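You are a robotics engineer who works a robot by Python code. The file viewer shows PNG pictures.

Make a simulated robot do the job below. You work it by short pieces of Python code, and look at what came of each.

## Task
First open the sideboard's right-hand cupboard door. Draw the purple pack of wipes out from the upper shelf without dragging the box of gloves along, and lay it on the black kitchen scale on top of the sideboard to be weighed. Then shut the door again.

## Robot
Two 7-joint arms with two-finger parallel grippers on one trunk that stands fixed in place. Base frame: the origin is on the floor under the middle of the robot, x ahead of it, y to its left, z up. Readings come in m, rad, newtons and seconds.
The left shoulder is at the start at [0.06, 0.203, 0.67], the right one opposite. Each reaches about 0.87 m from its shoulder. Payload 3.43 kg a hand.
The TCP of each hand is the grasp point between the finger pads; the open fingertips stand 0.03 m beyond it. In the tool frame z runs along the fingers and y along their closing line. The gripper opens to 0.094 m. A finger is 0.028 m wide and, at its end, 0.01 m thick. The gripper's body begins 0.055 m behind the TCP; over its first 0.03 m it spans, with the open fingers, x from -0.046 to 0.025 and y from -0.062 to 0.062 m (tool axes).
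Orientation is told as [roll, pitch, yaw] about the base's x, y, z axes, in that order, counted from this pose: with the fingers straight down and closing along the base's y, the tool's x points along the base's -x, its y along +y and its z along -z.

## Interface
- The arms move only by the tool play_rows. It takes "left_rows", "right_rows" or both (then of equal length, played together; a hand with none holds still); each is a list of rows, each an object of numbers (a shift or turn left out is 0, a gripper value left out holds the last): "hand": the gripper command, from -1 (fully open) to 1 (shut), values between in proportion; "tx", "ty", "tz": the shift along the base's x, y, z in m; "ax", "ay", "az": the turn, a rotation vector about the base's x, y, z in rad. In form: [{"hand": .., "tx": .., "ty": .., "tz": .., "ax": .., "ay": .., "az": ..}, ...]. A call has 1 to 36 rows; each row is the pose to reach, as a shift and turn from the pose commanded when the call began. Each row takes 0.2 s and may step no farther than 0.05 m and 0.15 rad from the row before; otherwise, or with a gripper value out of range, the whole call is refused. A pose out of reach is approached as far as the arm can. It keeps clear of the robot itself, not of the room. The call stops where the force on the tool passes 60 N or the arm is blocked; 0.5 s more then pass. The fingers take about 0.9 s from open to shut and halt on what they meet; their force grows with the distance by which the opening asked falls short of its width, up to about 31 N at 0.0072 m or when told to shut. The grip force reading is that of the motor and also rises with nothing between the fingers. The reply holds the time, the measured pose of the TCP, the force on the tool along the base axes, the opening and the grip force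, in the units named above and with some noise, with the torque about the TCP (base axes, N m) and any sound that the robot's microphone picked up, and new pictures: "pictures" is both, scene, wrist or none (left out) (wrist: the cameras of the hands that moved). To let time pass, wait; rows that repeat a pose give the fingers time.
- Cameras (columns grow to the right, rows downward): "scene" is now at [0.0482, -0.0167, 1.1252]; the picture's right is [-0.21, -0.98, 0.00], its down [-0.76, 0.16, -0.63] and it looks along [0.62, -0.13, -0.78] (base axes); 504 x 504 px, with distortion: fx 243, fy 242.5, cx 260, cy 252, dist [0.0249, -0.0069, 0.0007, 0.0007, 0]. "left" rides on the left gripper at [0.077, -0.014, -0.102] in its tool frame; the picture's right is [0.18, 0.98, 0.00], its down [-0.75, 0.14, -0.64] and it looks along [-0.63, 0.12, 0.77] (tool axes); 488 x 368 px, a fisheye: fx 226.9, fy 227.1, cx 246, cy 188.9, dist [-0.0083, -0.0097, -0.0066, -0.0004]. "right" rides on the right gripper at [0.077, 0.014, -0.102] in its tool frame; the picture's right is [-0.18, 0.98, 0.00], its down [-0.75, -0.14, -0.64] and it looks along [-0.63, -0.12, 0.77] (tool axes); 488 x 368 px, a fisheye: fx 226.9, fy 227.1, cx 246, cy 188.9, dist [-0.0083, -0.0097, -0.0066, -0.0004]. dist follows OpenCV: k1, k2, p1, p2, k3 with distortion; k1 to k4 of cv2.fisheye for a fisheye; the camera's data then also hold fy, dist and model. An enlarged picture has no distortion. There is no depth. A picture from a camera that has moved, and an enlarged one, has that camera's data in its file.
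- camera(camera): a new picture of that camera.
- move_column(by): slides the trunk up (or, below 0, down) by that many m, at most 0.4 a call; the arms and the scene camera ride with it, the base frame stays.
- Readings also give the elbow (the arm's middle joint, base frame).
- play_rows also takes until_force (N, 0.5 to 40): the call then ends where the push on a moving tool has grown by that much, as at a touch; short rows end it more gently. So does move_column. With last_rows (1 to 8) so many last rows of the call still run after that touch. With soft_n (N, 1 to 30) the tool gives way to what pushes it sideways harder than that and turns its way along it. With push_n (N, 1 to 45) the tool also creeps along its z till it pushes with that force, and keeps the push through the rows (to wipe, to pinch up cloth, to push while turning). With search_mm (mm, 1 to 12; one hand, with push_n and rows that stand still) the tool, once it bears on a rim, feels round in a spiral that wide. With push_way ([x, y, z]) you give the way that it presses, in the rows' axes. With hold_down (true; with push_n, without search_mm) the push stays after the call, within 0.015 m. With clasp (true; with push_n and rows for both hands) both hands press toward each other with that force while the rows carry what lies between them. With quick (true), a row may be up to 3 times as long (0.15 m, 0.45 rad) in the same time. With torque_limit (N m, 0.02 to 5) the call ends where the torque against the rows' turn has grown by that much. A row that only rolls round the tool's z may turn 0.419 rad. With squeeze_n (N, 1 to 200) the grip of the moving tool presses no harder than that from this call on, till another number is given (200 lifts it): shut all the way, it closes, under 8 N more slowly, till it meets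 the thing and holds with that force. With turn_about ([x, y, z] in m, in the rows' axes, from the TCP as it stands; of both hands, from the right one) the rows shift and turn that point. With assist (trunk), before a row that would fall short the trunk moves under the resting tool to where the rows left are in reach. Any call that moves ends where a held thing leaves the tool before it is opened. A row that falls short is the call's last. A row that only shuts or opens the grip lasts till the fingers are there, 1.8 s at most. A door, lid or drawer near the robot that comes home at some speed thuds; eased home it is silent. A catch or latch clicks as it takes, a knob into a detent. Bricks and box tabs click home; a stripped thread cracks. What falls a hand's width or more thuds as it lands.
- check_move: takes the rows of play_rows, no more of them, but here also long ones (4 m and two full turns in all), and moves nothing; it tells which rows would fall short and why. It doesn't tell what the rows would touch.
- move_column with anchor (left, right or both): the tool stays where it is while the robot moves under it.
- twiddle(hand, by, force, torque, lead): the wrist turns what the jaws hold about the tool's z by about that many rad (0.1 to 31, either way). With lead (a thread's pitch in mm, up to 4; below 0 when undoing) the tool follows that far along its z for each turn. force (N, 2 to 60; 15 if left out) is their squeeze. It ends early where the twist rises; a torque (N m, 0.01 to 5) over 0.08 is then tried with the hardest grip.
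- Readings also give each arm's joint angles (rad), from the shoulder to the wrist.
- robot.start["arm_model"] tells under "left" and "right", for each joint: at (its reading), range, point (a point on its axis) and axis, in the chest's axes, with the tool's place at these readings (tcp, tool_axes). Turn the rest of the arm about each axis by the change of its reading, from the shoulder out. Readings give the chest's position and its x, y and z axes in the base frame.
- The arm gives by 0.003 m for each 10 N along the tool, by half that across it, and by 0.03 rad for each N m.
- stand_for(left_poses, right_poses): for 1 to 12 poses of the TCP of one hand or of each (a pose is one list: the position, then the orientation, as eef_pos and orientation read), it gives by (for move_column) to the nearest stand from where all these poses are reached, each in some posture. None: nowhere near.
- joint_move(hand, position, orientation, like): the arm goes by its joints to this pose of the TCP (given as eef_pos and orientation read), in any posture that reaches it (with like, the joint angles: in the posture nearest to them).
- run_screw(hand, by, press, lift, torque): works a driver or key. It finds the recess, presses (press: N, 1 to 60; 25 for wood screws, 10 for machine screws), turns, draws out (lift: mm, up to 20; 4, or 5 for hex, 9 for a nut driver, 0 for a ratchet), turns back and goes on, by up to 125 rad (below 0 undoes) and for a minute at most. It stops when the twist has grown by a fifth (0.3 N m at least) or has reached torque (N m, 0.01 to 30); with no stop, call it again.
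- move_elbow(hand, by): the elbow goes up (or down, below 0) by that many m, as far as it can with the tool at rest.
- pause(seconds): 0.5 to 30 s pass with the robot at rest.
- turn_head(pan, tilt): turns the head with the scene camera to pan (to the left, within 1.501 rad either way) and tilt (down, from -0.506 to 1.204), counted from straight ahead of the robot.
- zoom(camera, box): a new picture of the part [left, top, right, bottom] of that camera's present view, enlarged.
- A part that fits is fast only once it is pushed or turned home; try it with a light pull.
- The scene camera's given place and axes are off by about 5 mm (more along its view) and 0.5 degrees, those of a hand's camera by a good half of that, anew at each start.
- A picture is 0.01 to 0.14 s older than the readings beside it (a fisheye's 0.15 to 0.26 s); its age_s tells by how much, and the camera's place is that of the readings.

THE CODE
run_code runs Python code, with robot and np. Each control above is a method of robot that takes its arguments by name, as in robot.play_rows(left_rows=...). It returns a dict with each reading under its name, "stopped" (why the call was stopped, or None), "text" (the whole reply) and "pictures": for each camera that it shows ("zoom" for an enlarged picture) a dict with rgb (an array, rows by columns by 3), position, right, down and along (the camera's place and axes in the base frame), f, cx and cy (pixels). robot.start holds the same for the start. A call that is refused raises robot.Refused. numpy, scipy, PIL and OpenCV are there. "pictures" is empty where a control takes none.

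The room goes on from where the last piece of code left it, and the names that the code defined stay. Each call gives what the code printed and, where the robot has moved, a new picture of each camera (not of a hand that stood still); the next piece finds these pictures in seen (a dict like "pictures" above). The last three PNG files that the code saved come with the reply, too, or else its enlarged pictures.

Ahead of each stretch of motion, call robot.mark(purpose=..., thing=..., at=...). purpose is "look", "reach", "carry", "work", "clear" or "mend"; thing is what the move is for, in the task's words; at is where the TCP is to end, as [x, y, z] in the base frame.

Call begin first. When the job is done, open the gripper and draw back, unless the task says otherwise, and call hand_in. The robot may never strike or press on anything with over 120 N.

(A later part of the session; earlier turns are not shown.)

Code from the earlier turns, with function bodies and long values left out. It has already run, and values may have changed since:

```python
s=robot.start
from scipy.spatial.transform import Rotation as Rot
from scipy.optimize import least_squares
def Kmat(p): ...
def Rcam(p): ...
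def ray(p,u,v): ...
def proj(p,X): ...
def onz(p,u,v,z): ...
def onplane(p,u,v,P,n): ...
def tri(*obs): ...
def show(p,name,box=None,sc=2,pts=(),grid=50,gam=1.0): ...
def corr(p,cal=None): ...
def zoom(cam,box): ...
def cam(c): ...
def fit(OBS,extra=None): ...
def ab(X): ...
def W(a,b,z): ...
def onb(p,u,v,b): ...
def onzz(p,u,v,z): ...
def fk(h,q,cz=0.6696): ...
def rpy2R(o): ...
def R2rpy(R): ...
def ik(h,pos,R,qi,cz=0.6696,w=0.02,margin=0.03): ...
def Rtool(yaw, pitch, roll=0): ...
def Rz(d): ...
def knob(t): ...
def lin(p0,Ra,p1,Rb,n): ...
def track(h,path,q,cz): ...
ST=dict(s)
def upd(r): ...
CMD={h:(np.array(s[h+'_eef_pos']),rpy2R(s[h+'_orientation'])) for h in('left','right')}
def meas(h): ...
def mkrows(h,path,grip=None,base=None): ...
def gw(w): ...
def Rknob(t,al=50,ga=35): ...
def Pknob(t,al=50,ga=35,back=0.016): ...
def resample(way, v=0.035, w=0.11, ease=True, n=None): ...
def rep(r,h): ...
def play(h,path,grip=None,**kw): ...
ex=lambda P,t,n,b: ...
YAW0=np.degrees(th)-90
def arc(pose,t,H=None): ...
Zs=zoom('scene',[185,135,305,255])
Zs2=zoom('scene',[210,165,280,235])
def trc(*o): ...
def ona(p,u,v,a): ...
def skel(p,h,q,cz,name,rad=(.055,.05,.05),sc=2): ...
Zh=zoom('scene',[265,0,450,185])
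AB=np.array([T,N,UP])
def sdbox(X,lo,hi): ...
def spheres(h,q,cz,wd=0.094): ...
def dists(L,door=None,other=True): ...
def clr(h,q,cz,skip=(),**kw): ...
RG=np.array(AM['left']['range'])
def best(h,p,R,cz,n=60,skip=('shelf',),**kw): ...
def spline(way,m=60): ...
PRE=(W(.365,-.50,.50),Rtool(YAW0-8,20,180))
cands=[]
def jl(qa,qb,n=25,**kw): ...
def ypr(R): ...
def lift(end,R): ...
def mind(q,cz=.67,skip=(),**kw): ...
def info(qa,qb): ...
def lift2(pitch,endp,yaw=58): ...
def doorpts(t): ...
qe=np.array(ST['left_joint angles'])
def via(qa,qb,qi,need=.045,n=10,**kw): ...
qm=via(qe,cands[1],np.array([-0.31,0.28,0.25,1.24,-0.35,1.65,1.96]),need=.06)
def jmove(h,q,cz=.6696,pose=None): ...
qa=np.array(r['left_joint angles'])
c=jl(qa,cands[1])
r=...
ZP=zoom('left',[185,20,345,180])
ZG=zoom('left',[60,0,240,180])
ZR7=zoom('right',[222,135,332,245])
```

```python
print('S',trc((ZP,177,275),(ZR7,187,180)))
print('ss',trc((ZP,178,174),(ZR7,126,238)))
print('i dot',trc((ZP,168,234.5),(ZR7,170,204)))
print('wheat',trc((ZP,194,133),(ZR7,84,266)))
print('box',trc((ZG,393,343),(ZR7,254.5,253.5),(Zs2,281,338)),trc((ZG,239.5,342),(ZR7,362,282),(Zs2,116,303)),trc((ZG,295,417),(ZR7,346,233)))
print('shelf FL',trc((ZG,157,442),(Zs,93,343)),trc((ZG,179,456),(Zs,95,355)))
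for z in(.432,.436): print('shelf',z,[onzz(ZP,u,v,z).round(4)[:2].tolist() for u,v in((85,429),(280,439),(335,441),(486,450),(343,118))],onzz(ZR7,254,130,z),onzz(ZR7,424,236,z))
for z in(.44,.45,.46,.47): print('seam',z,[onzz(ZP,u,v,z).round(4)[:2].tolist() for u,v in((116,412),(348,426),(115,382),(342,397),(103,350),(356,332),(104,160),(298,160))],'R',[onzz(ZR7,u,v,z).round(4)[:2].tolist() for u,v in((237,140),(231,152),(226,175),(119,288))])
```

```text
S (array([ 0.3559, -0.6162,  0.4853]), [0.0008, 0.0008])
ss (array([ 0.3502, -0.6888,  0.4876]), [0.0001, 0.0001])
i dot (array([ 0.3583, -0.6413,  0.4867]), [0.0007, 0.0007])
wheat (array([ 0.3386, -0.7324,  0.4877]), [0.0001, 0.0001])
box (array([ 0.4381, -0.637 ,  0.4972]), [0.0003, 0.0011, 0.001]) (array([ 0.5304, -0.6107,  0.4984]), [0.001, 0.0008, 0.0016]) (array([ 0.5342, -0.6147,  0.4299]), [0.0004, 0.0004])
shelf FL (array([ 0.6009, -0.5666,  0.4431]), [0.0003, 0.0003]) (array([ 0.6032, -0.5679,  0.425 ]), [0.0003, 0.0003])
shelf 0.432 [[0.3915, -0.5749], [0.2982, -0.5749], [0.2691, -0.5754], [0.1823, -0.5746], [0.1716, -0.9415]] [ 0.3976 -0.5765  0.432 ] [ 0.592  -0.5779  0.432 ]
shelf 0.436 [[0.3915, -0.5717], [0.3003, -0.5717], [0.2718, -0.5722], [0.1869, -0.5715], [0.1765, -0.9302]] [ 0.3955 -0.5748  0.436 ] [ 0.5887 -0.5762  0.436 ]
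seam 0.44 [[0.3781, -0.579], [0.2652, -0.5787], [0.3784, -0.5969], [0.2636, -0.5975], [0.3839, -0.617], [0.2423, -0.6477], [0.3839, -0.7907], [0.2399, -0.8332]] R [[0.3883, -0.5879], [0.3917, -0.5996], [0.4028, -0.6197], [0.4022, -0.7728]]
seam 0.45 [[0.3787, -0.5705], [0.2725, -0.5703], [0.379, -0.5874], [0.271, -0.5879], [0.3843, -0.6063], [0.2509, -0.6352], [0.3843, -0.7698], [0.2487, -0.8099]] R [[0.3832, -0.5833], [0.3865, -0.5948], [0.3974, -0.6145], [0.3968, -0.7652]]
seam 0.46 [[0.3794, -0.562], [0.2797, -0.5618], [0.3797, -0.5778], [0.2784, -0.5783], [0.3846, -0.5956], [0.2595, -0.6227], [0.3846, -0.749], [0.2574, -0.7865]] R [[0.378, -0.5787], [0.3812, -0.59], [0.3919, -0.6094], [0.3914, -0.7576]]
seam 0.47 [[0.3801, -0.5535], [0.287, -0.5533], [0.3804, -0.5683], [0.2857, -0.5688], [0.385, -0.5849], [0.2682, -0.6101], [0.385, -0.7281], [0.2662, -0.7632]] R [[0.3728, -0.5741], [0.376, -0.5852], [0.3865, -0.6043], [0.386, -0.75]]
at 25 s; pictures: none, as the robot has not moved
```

```python
print('shelf top/bottom',onb(ZP,200,435,-.574),onb(ZP,200,457,-.574))
cz_=corr(Zh)
for nm,uv,x in(('railL',(117,320),.3115),('railR',(337,300),.3115),('railL top',(126,263),.3115),('fingL',(72,343),.3225),('fingR',(341,320),.3225),('blueL',(128,200),.3115)):
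    print(nm,onplane(cz_,*uv,[x,0,0],np.array([1.,0,0]))-np.array(s['right_eef_pos']))
qn=np.array(ST['left_joint angles'])
RP=Rtool(YAW0-14,4,-90);print('tool axes ab',AB@RP)
UPT=-RP[:,1] if RP[2,1]<0 else RP[:,1]
def tcp_from_tip(tip,R=RP,w=.094): 
    up=-R[:,1] if R[2,1]<0 else R[:,1]
    return tip-.03*R[:,2]-w/2*up
HD=RP[:,2]*[1,1,0];HD/=np.linalg.norm(HD)
TIP=W(.334,-.633,.496)
pin=tcp_from_tip(TIP);ppre=pin-.092*HD
pa1=resample([CMD['left'],(ppre,RP)],w=.135)
pa2=resample([(ppre,RP),(pin,RP)],v=.02)
pa3=resample([(pin-[0,0,.009],RP),(pin-[0,0,.009]+W(.012,.063,0),RP)],v=.015)
pa=pa1+pa2+pa3;o=track('left',pa,qn,.67)
for (q,e),(p,R) in zip(o,pa):
    L=spheres('left',q,.67);d=dists(L)['door'];print(ab(p).round(3),q.round(2),'%.4f'%e,'arm %.3f hand %.3f'%(d[L[:,4]<2].min(),d[L[:,4]>=2].min()))
print(len(pa1),robot.check_move(left_rows=mkrows('left',pa))['text'])
```

```text
shelf top/bottom [ 0.3385 -0.574   0.433 ] [ 0.3348 -0.574   0.4154]
railL [-0.025   0.0474  0.057 ]
railR [-0.025  -0.0493  0.0573]
railL top [-0.025   0.0473  0.0772]
fingL [-0.014   0.0614  0.0446]
fingR [-0.014  -0.0639  0.0439]
blueL [-0.025   0.05    0.0971]
tool axes ab [[-0.9703  0.0169 -0.2413]
 [ 0.2419  0.0677 -0.9679]
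 [-0.     -0.9976 -0.0698]]
[ 0.365 -0.5    0.499] [ 0.56  1.53  1.1   1.8   0.4  -0.4   1.04] 0.0001 arm 0.085 hand 0.070
[ 0.365 -0.501  0.496] [ 0.57  1.54  1.09  1.8   0.33 -0.4   1.  ] 0.0000 arm 0.083 hand 0.070
[ 0.365 -0.502  0.492] [ 0.57  1.56  1.09  1.79  0.23 -0.39  0.94] 0.0000 arm 0.082 hand 0.069
[ 0.365 -0.503  0.488] [ 0.58  1.58  1.08  1.78  0.13 -0.38  0.88] 0.0000 arm 0.081 hand 0.068
[ 0.365 -0.504  0.484] [ 0.59  1.6   1.07  1.77  0.03 -0.37  0.82] 0.0000 arm 0.082 hand 0.069
[ 0.365 -0.505  0.48 ] [ 0.6   1.62  1.07  1.76 -0.07 -0.35  0.76] 0.0000 arm 0.082 hand 0.069
[ 0.365 -0.506  0.476] [ 0.6   1.65  1.06  1.74 -0.17 -0.32  0.7 ] 0.0000 arm 0.084 hand 0.070
[ 0.365 -0.507  0.472] [ 0.61  1.67  1.06  1.72 -0.27 -0.29  0.64] 0.0000 arm 0.086 hand 0.063
[ 0.365 -0.508  0.467] [ 0.62  1.7   1.07  1.7  -0.37 -0.26  0.58] 0.0000 arm 0.090 hand 0.056
[ 0.364 -0.509  0.463] [ 0.63  1.73  1.08  1.68 -0.47 -0.22  0.52] 0.0000 arm 0.093 hand 0.052
[ 0.364 -0.51   0.459] [ 0.65  1.76  1.09  1.65 -0.58 -0.17  0.45] 0.0000 arm 0.097 hand 0.049
[ 0.364 -0.511  0.455] [ 0.66  1.8   1.12  1.62 -0.68 -0.12  0.38] 0.0001 arm 0.101 hand 0.047
[ 0.364 -0.511  0.453] [ 0.67  1.83  1.14  1.6  -0.75 -0.08  0.33] 0.0001 arm 0.100 hand 0.047
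[ 0.364 -0.512  0.451] [ 0.68  1.85  1.16  1.59 -0.79 -0.05  0.31] 0.0000 arm 0.099 hand 0.047
[ 0.363 -0.517  0.451] [ 0.66  1.85  1.16  1.57 -0.79 -0.05  0.31] 0.0001 arm 0.096 hand 0.048
[ 0.36  -0.529  0.451] [ 0.63  1.87  1.18  1.53 -0.79 -0.04  0.31] 0.0000 arm 0.087 hand 0.049
[ 0.355 -0.547  0.451] [ 0.57  1.89  1.2   1.47 -0.79 -0.03  0.31] 0.0000 arm 0.074 hand 0.050
[ 0.351 -0.565  0.451] [ 0.52  1.92  1.24  1.4  -0.8  -0.01  0.3 ] 0.0001 arm 0.059 hand 0.051
[ 0.346 -0.583  0.451] [ 0.47  1.95  1.28  1.32 -0.81  0.02  0.29] 0.0001 arm 0.044 hand 0.052
[ 0.344 -0.595  0.451] [ 0.43  1.98  1.31  1.27 -0.82  0.04  0.28] 0.0001 arm 0.033 hand 0.053
[ 0.342 -0.601  0.451] [ 0.41  1.99  1.33  1.24 -0.82  0.05  0.28] 0.0000 arm 0.027 hand 0.054
[ 0.343 -0.597  0.442] [ 0.43  2.01  1.34  1.24 -0.84  0.06  0.26] 0.0000 arm 0.028 hand 0.053
[ 0.344 -0.588  0.442] [ 0.46  2.    1.31  1.28 -0.83  0.05  0.27] 0.0000 arm 0.036 hand 0.052
[ 0.347 -0.576  0.442] [ 0.5   1.97  1.28  1.34 -0.82  0.02  0.28] 0.0000 arm 0.048 hand 0.050
[ 0.349 -0.563  0.442] [ 0.54  1.95  1.25  1.39 -0.82  0.    0.29] 0.0000 arm 0.059 hand 0.049
[ 0.352 -0.55   0.442] [ 0.57  1.93  1.22  1.44 -0.81 -0.02  0.29] 0.0000 arm 0.069 hand 0.047
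[ 0.353 -0.542  0.442] [ 0.6   1.92  1.2   1.48 -0.81 -0.03  0.29] 0.0000 arm 0.076 hand 0.046
[ 0.354 -0.538  0.442] [ 0.61  1.91  1.19  1.49 -0.81 -0.03  0.29] 0.0001 arm 0.079 hand 0.046
14 every row is in reach
at 25 s; pictures: scene
```

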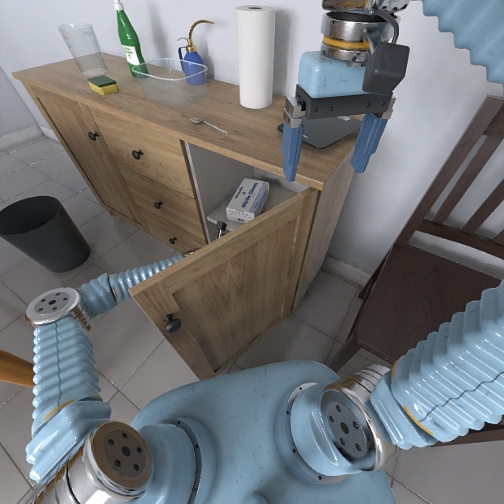

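```python
robot.mark(purpose='reach',thing='purple pack of wipes',at=(pin-[0,0,.009]).tolist())
r=play('left',pa1,grip=-1)
L4=cam('left');ZP2=zoom('left',[130,10,360,240])
mp=[W(.3559,-.6162,.4853),W(.3794,-.562,.46),W(.2797,-.5618,.46),W(.33,-.574,.433),W(.33,-.574,.4154),W(.42,-.574,.433),W(.42,-.574,.4154),W(.26,-.574,.433),W(.26,-.574,.4154)]
show(corr(ZP2),'a.png',gam=.6,pts=mp)
```

```text
stopped: None | t 28.4
left pos [0.6195, -0.1032, 0.4516] ab [ 0.3637 -0.512   0.4516] ori [-1.499, 0.001, 0.545] F [0.2, -0.1, -0.2] M [0.0, -0.02, 0.02] w 0.0937 gf 0.1 
  q [0.674, 1.834, 1.154, 1.6, -0.77, -0.061, 0.298] elbow [0.3367, 0.3356, 0.5093] chest [0.0014, -0.0003, 0.6705]
left joints allow a turn about the tool's z of [5.76, -5.061]
  err [-0.0001 -0.0008  0.0004] [0.001 0.002 0.001]
at 28 s; pictures: scene, left, a.png
```

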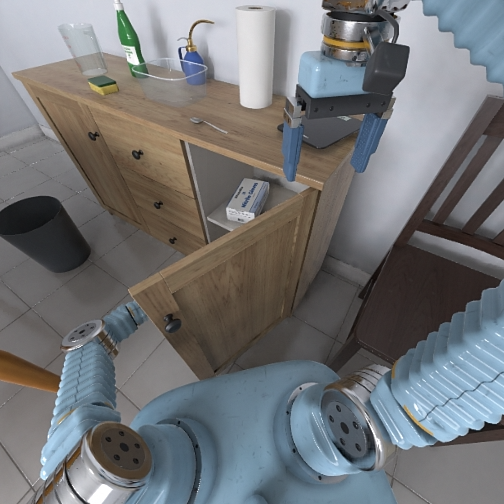

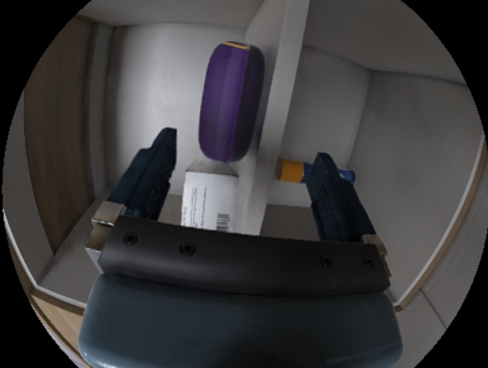

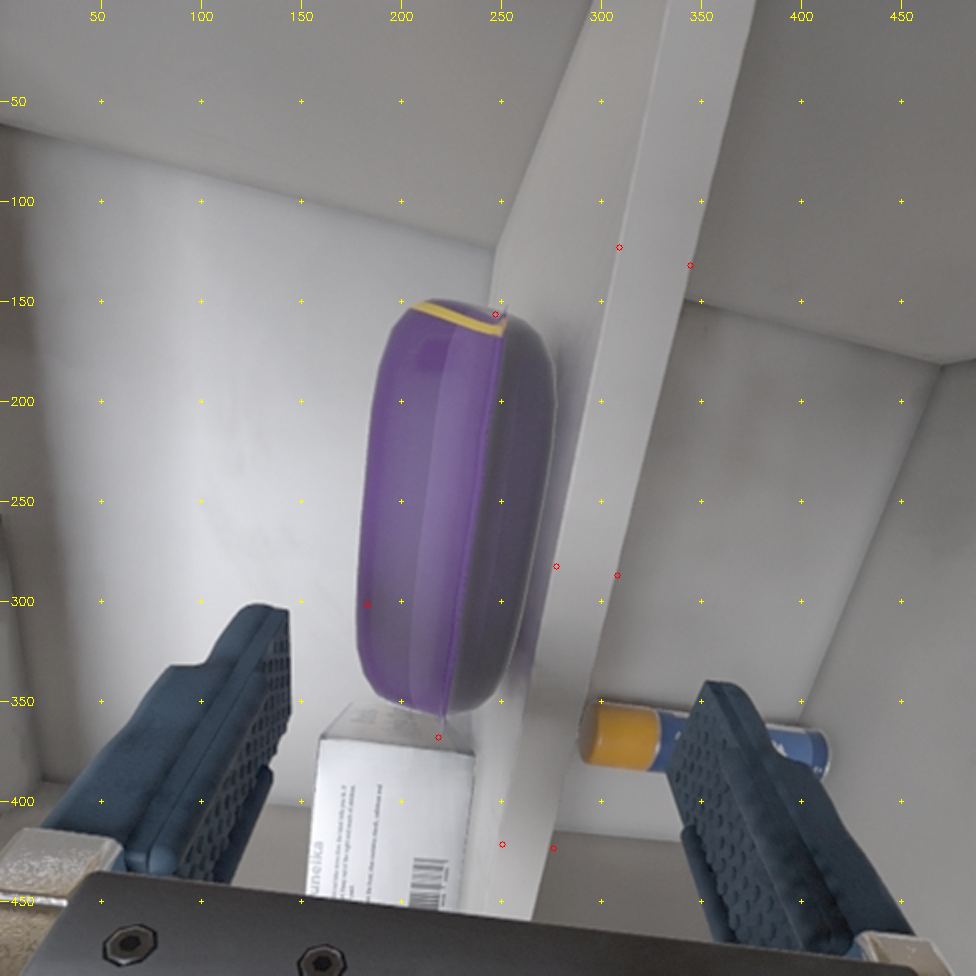

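```python
print('cam',ab(ZP2['position']))
print('seam',trc((ZP,116,412),(ZP2,224,366)),trc((ZP,348,426),(ZP2,252,152)),trc((ZP,343.5,425.5),(ZP2,250,164)))
print('shelf',[onb(ZP2,u,v,-.574) for u,v in((333,0),(297,180),(266,320),(377,0),(336,170),(300,310))])
for b in(-.60,-.61,-.62): print('top',b,[onb(ZP2,u,v,b) for u,v in((186,200),(181,250),(178,310))])
print('can',onzz(ZP2,410,377,.10))
```

```text
cam [ 0.3135 -0.3955  0.474 ]
seam (array([ 0.379 , -0.5648,  0.4569]), [0.0003, 0.0003]) (array([ 0.2777, -0.5637,  0.4578]), [0.0004, 0.0004]) (array([ 0.2814, -0.563 ,  0.4585]), [0.0005, 0.0005])
shelf [array([ 0.2203, -0.574 ,  0.4331]), array([ 0.2821, -0.574 ,  0.4335]), array([ 0.3512, -0.574 ,  0.4357]), array([ 0.2164, -0.574 ,  0.415 ]), array([ 0.2747, -0.574 ,  0.4154]), array([ 0.3428, -0.574 ,  0.4171])]
top -0.6 [array([ 0.2977, -0.6   ,  0.487 ]), array([ 0.3232, -0.6   ,  0.4879]), array([ 0.3582, -0.6   ,  0.4873])]
top -0.61 [array([ 0.297 , -0.61  ,  0.4876]), array([ 0.3238, -0.61  ,  0.4885]), array([ 0.3604, -0.61  ,  0.4879])]
top -0.62 [array([ 0.2963, -0.62  ,  0.4882]), array([ 0.3243, -0.62  ,  0.4892]), array([ 0.3626, -0.62  ,  0.4885])]
can [ 0.4788 -0.8679  0.1   ]
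at 28 s; pictures: none, as the robot has not moved
```

```python
TIP=W(.336,-.634,.4965);pin=tcp_from_tip(TIP)
pa=resample([CMD['left'],(pin,RP)],v=.02)
r=play('left',pa,grip=-1)
print(clr('left',np.array(r['left_joint angles']),.67,('shelf',)))
if not r['stopped'] and np.linalg.norm(r['left_ft_force'])<2.5:
    dz=np.r_[.003,.005,np.arange(.006,.0141,.001)]
    r=play('left',[(pin-[0,0,d],RP) for d in dz],grip=-1,until_force=4)
```

```text
stopped: None | t 30.3
left pos [0.6701, -0.1793, 0.4527] ab [ 0.3454 -0.6015  0.4527] ori [-1.499, 0.002, 0.545] F [1.0, -0.5, 0.0] M [0.01, 0.02, -0.04] w 0.0937 gf 0.1 
  q [0.407, 1.969, 1.325, 1.239, -0.785, 0.049, 0.262] elbow [0.3616, 0.241, 0.5063] chest [0.0015, -0.0006, 0.6705]
left joints allow a turn about the tool's z of [3.84, -4.712]
  err [0.0008 0.0012 0.001 ] [0.001 0.003 0.001]
(0.028, 'door', 0)
stopped: stopped in row 10 (left hand): the force on the tool changed by as much as was asked; the commanded pose now lies on the row's line, as far along as the tool got | t 32.9
left pos [0.6684, -0.1816, 0.4423] ab [ 0.3426 -0.602   0.4423] ori [-1.499, 0.002, 0.545] F [-0.6, -0.3, 1.3] M [-0.02, -0.01, -0.01] w 0.0937 gf 0.2 
  q [0.412, 2.011, 1.354, 1.218, -0.803, 0.072, 0.227] elbow [0.3563, 0.2372, 0.4969] chest [0.0015, -0.0006, 0.6704]
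left joints allow a turn about the tool's z of [3.665, -4.712]
stopped in row 10 (left hand) the force on the tool changed by as much as was asked; the commanded pose now lies on the row's line, as far along as the tool got
  err [-0.0009 -0.0011  0.0046] [0.001 0.003 0.001]
at 33 s; pictures: scene, left
```

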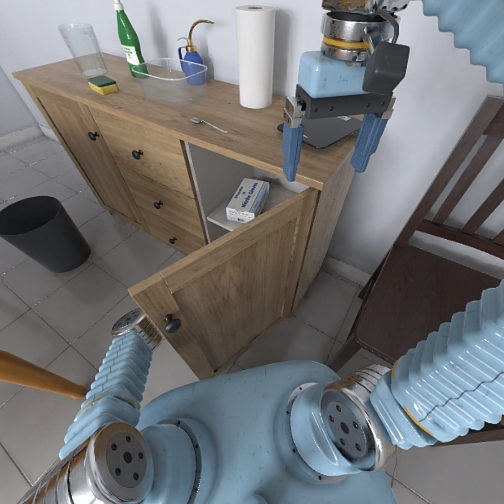

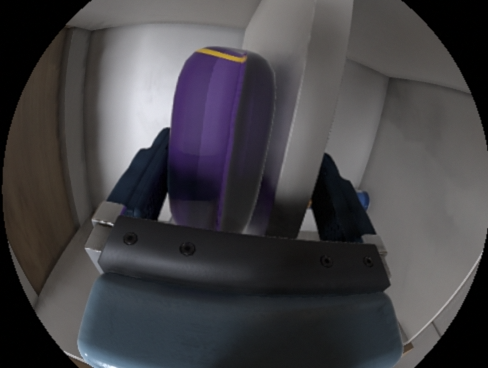

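```python
ZP3=zoom('left',[130,10,360,240])
p0,Rr=CMD['left'];dv=W(.010,.063,0)
pa=resample([(p0,Rr),(p0+dv,Rr)],v=.006)
robot.mark(purpose='work',thing='purple pack of wipes (draw it over the shelf edge)',at=(p0+dv).tolist())
r=play('left',[(p0,Rr)]+pa,grip=-1,push_n=8,push_way=[0,0,-1])
ZP4=zoom('left',[130,10,360,240]);ZR8=zoom('right',[222,125,342,245])
show(ZP3,'a.png',gam=.6);show(ZP4,'b.png',gam=.6);show(ZR8,'c.png',gam=.7)
```

```text
stopped: None | t 36.2
left pos [0.6313, -0.1291, 0.441] ab [ 0.3537 -0.5386  0.441 ] ori [-1.506, 0.001, 0.546] F [0.5, -1.5, 6.6] M [-0.15, -0.09, -0.01] w 0.094 gf 1.2 
  q [0.609, 1.918, 1.208, 1.487, -0.775, -0.023, 0.25] elbow [0.3414, 0.3043, 0.4989] chest [0.0011, -0.0004, 0.6705]
left joints allow a turn about the tool's z of [5.585, -5.061]
  err [ 0.0005  0.001  -0.0013] [-0.005 -0.004  0.001]
at 36 s; pictures: scene, left, a.png, b.png, c.png
```

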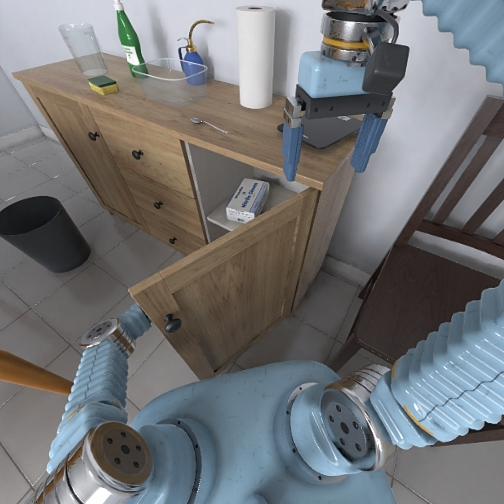

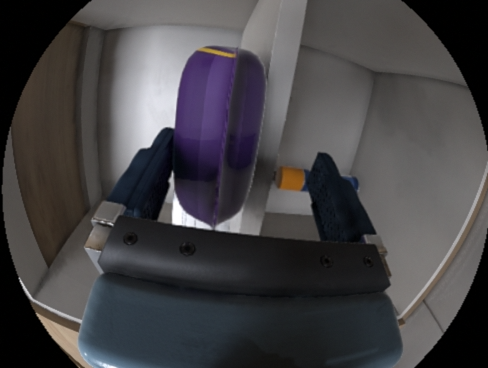

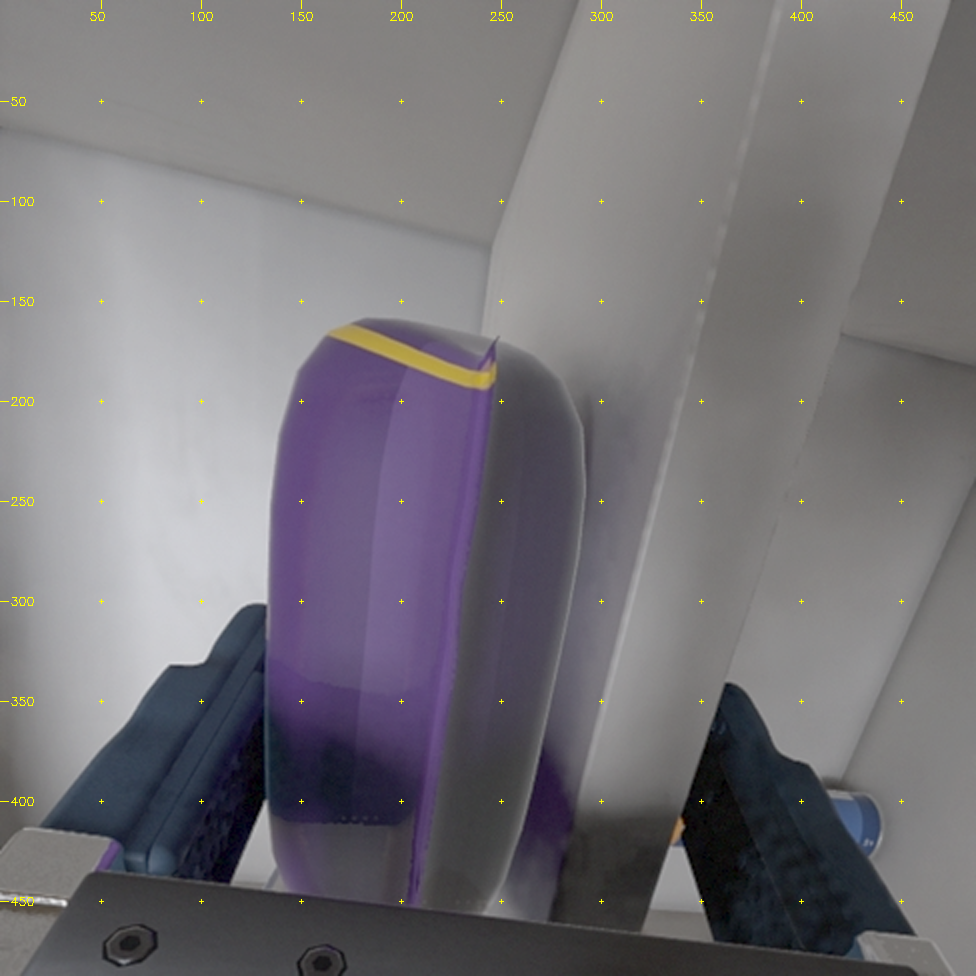

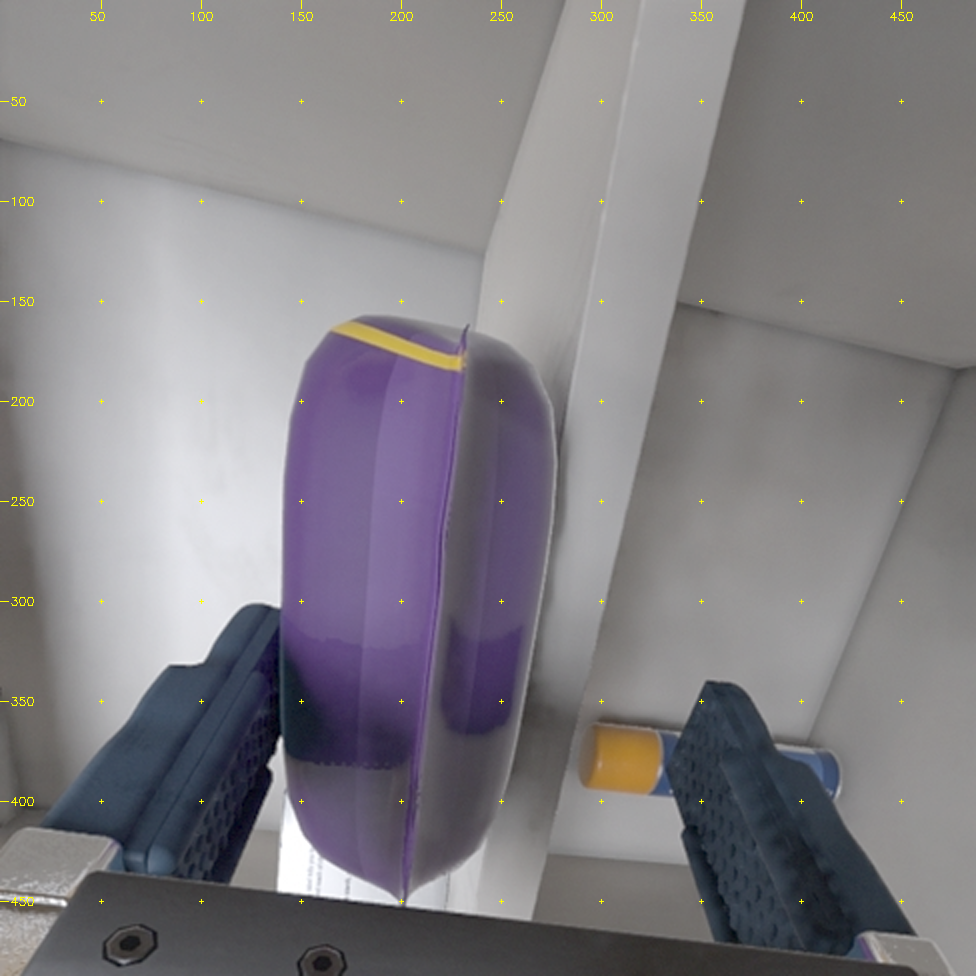

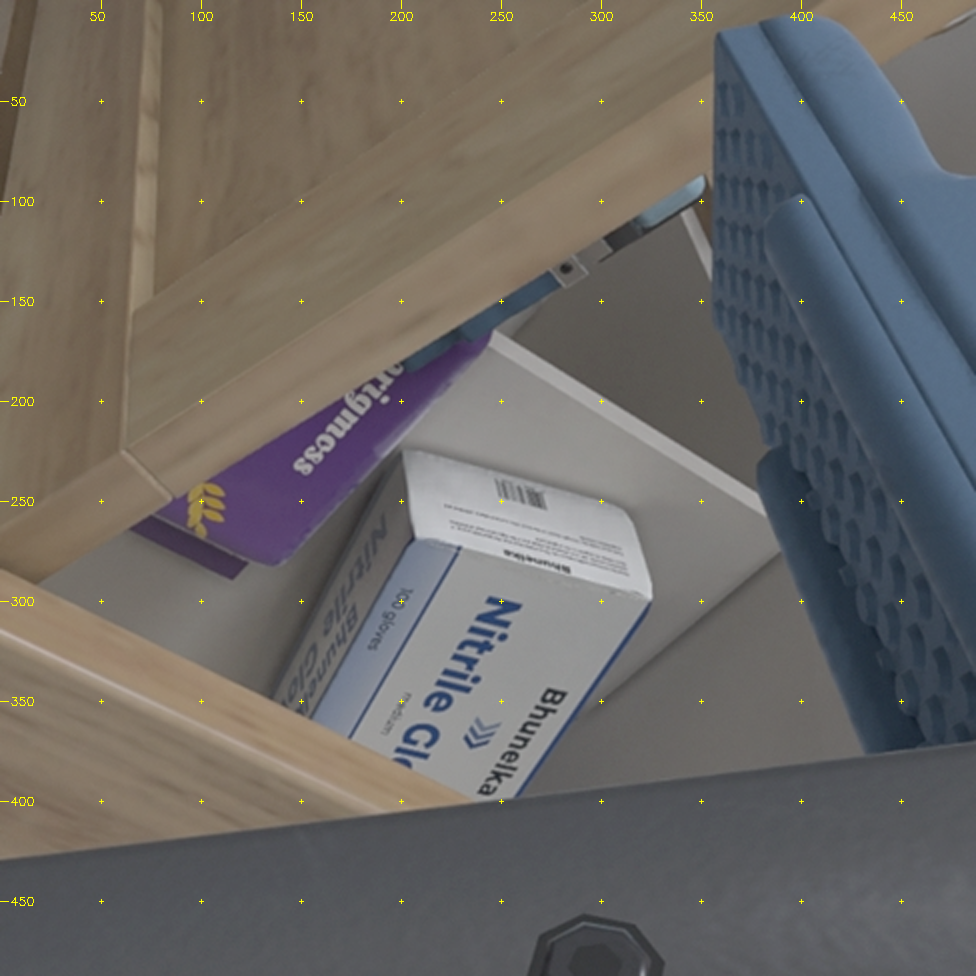

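```python
print('ss',onzz(ZR7,126,238,.4876),onzz(ZR8,151,233,.4876))
print('wheat',onzz(ZR7,84,266,.4877),onzz(ZR8,112,259,.4877))
print('dot',onzz(ZR7,170,204,.4867),onzz(ZR8,191.5,201.5,.4867))
print('far seam corner',onzz(ZR7,92.5,297.5,.459),onzz(ZR8,116,289.5,.459))
print('box',onzz(ZR7,254.5,253.5,.4975),onzz(ZR8,229.5,273.5,.4975))
for b in(-.51,-.515,-.52): print(b,onb(ZP4,233,162,b),onb(ZP4,201,452,b))
print(onb(ZP3,248,168,-.5637))
p,R=meas('left')
for sx in(-1,1): print('upper tip',ab(p+R@[sx*.014,-.047,.03]),'lower',ab(p+R@[sx*.014,.047,.03]))
```

```text
ss [ 0.35   -0.6887  0.4876] [ 0.3588 -0.6457  0.4876]
wheat [ 0.3387 -0.7325  0.4877] [ 0.3476 -0.6886  0.4877]
dot [ 0.359  -0.6419  0.4867] [ 0.3674 -0.6     0.4867]
far seam corner [ 0.3791 -0.781   0.459 ] [ 0.3868 -0.7371  0.459 ]
box [ 0.4391 -0.6377  0.4975] [ 0.4385 -0.6373  0.4975]
-0.51 [ 0.2873 -0.51    0.4607] [ 0.3689 -0.51    0.4598]
-0.515 [ 0.2864 -0.515   0.4605] [ 0.3727 -0.515   0.4595]
-0.52 [ 0.2856 -0.52    0.4603] [ 0.3764 -0.52    0.4592]
[ 0.2784 -0.5637  0.4569]
upper tip [ 0.3594 -0.574   0.4859] lower [ 0.3608 -0.5681  0.3921]
upper tip [ 0.3322 -0.5673  0.486 ] lower [ 0.3336 -0.5614  0.3922]
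at 36 s; pictures: none, as the robot has not moved
```

```python
p0,_=CMD['left']
pb=W(.3505,-.562,.4412)
robot.mark(purpose='work',thing='purple pack of wipes (draw it over the shelf edge)',at=W(.354,-.5385,.441).tolist())
pa=[(p0+[0,0,.005],RP),(p0+(pb-p0)*.35+[0,0,.007],RP),(p0+(pb-p0)*.8+[0,0,.007],RP),(pb+[0,0,.004],RP),(pb+[0,0,.0015],RP),(pb,RP)]
r=play('left',pa,grip=-1)
ZR9=zoom('right',[222,125,342,245])
if not r['stopped']:
    pe=W(.354,-.539,.4412)
    pa=resample([(pb,RP),(pe,RP)],v=.005)
    r=play('left',[(pb,RP)]*2+pa,grip=-1,push_n=12,push_way=[0,0,-1])
ZP5=zoom('left',[130,10,360,240]);ZR10=zoom('right',[222,125,342,245])
show(ZP5,'b.png',gam=.6);show(ZR10,'c.png',gam=.7)
```

```text
stopped: None | t 38.0
left pos [0.6459, -0.1467, 0.4421] ab [ 0.3515 -0.5614  0.4421] ori [-1.504, -0.001, 0.546] F [0.8, 0.1, 9.1] M [-0.29, -0.17, -0.01] w 0.094 gf 1.2 
  q [0.541, 1.951, 1.253, 1.395, -0.778, 0.007, 0.239] elbow [0.3449, 0.2803, 0.497] chest [0.001, -0.0004, 0.6706]
left joints allow a turn about the tool's z of [3.84, -4.887]
  err [0.0003 0.0011 0.0009] [-0.002 -0.002  0.002]
stopped: None | t 40.3
left pos [0.6326, -0.1307, 0.4424] ab [ 0.3535 -0.5407  0.4424] ori [-1.504, 0.001, 0.546] F [1.3, -2.6, 11.9] M [-0.18, -0.1, -0.01] w 0.094 gf 1.1 
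  q [0.602, 1.918, 1.21, 1.48, -0.766, -0.023, 0.243] elbow [0.3417, 0.302, 0.4951] chest [0.0009, -0.0, 0.6707]
left joints allow a turn about the tool's z of [5.585, -5.061]
  err [ 0.0008 -0.0016  0.0012] [-0.003 -0.001  0.002]
at 40 s; pictures: scene, b.png, c.png
```

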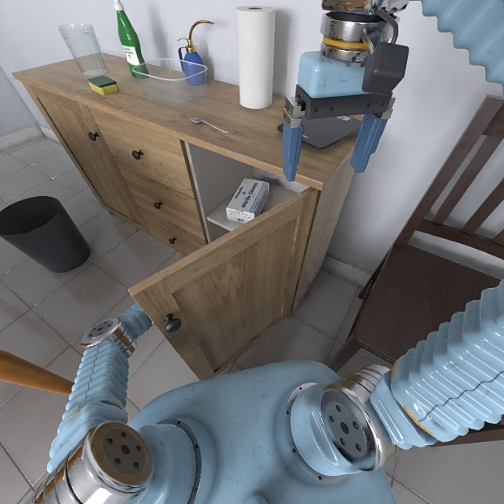

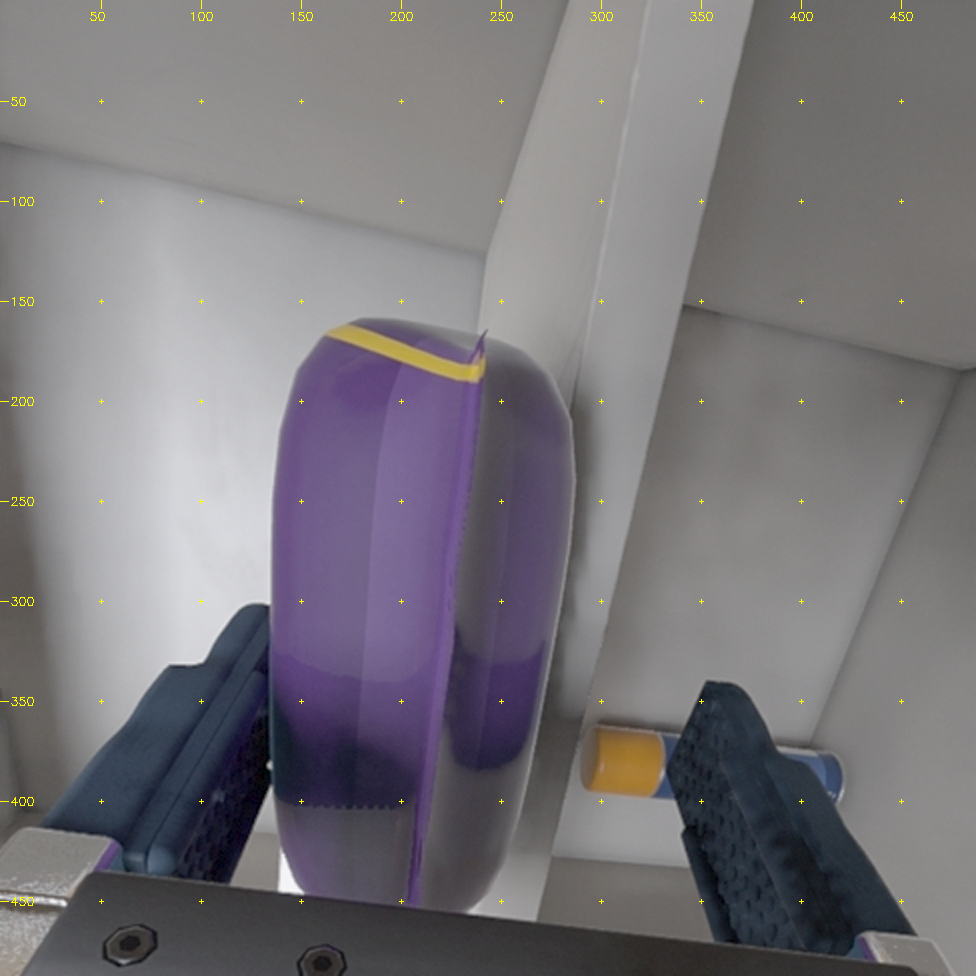

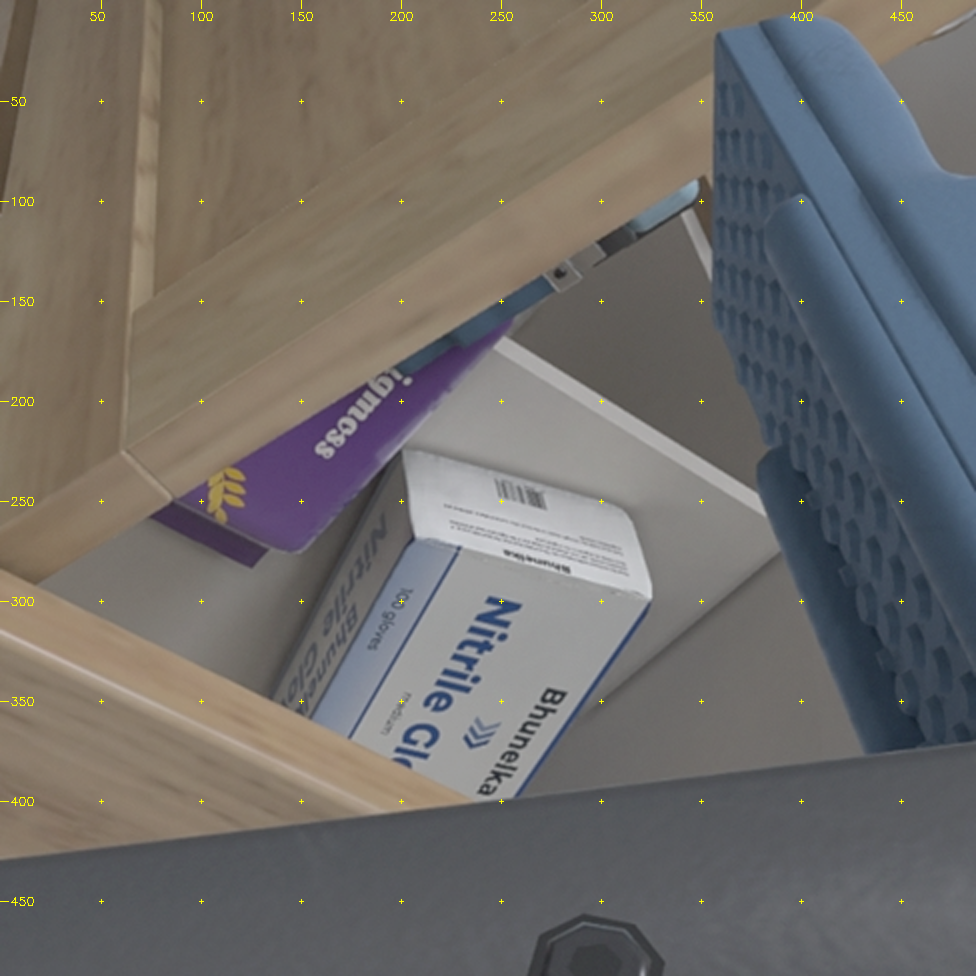

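```python
print('ss',onzz(ZR10,161.5,225,.4876),'wheat',onzz(ZR10,122,251,.4877),'seam',onzz(ZR10,126,283.5,.459))
RG0=Rtool(YAW0-14,0,-90);pg=W(.3535,-.537,.4615)
p0,R0_=CMD['left']
robot.mark(purpose='reach',thing='purple pack of wipes',at=pg.tolist())
pa=[(p0+[0,0,.008],R0_)]+lin(p0+[0,0,.008],R0_,pg,RG0,2)+[(pg,RG0)]
r=play('left',pa,grip=[-1,-1,-1,1])
ZP6=zoom('left',[130,10,360,240]);ZR11=zoom('right',[222,125,342,245])
show(ZP6,'b.png',gam=.6);show(ZR11,'c.png',gam=.7)
```

```text
ss [ 0.3609 -0.6335  0.4876] wheat [ 0.3495 -0.676   0.4877] seam [ 0.3901 -0.7253  0.459 ]
stopped: None | t 42.3
left pos [0.6293, -0.126, 0.4599] ab [ 0.3545 -0.535   0.4599] ori [-1.571, 0.0, 0.542] F [1.7, 0.3, 7.4] M [-0.19, -0.24, 0.06] w 0.0521 gf 30.6 
  q [0.644, 1.97, 1.276, 1.515, -0.799, 0.012, 0.208] elbow [0.3309, 0.303, 0.4808] chest [0.0011, 0.0001, 0.6707]
left joints allow a turn about the tool's z of [5.236, -6.283]
  err [-0.0007  0.0021 -0.0016] [-0.    -0.    -0.002]
at 42 s; pictures: scene, left, b.png, c.png
```

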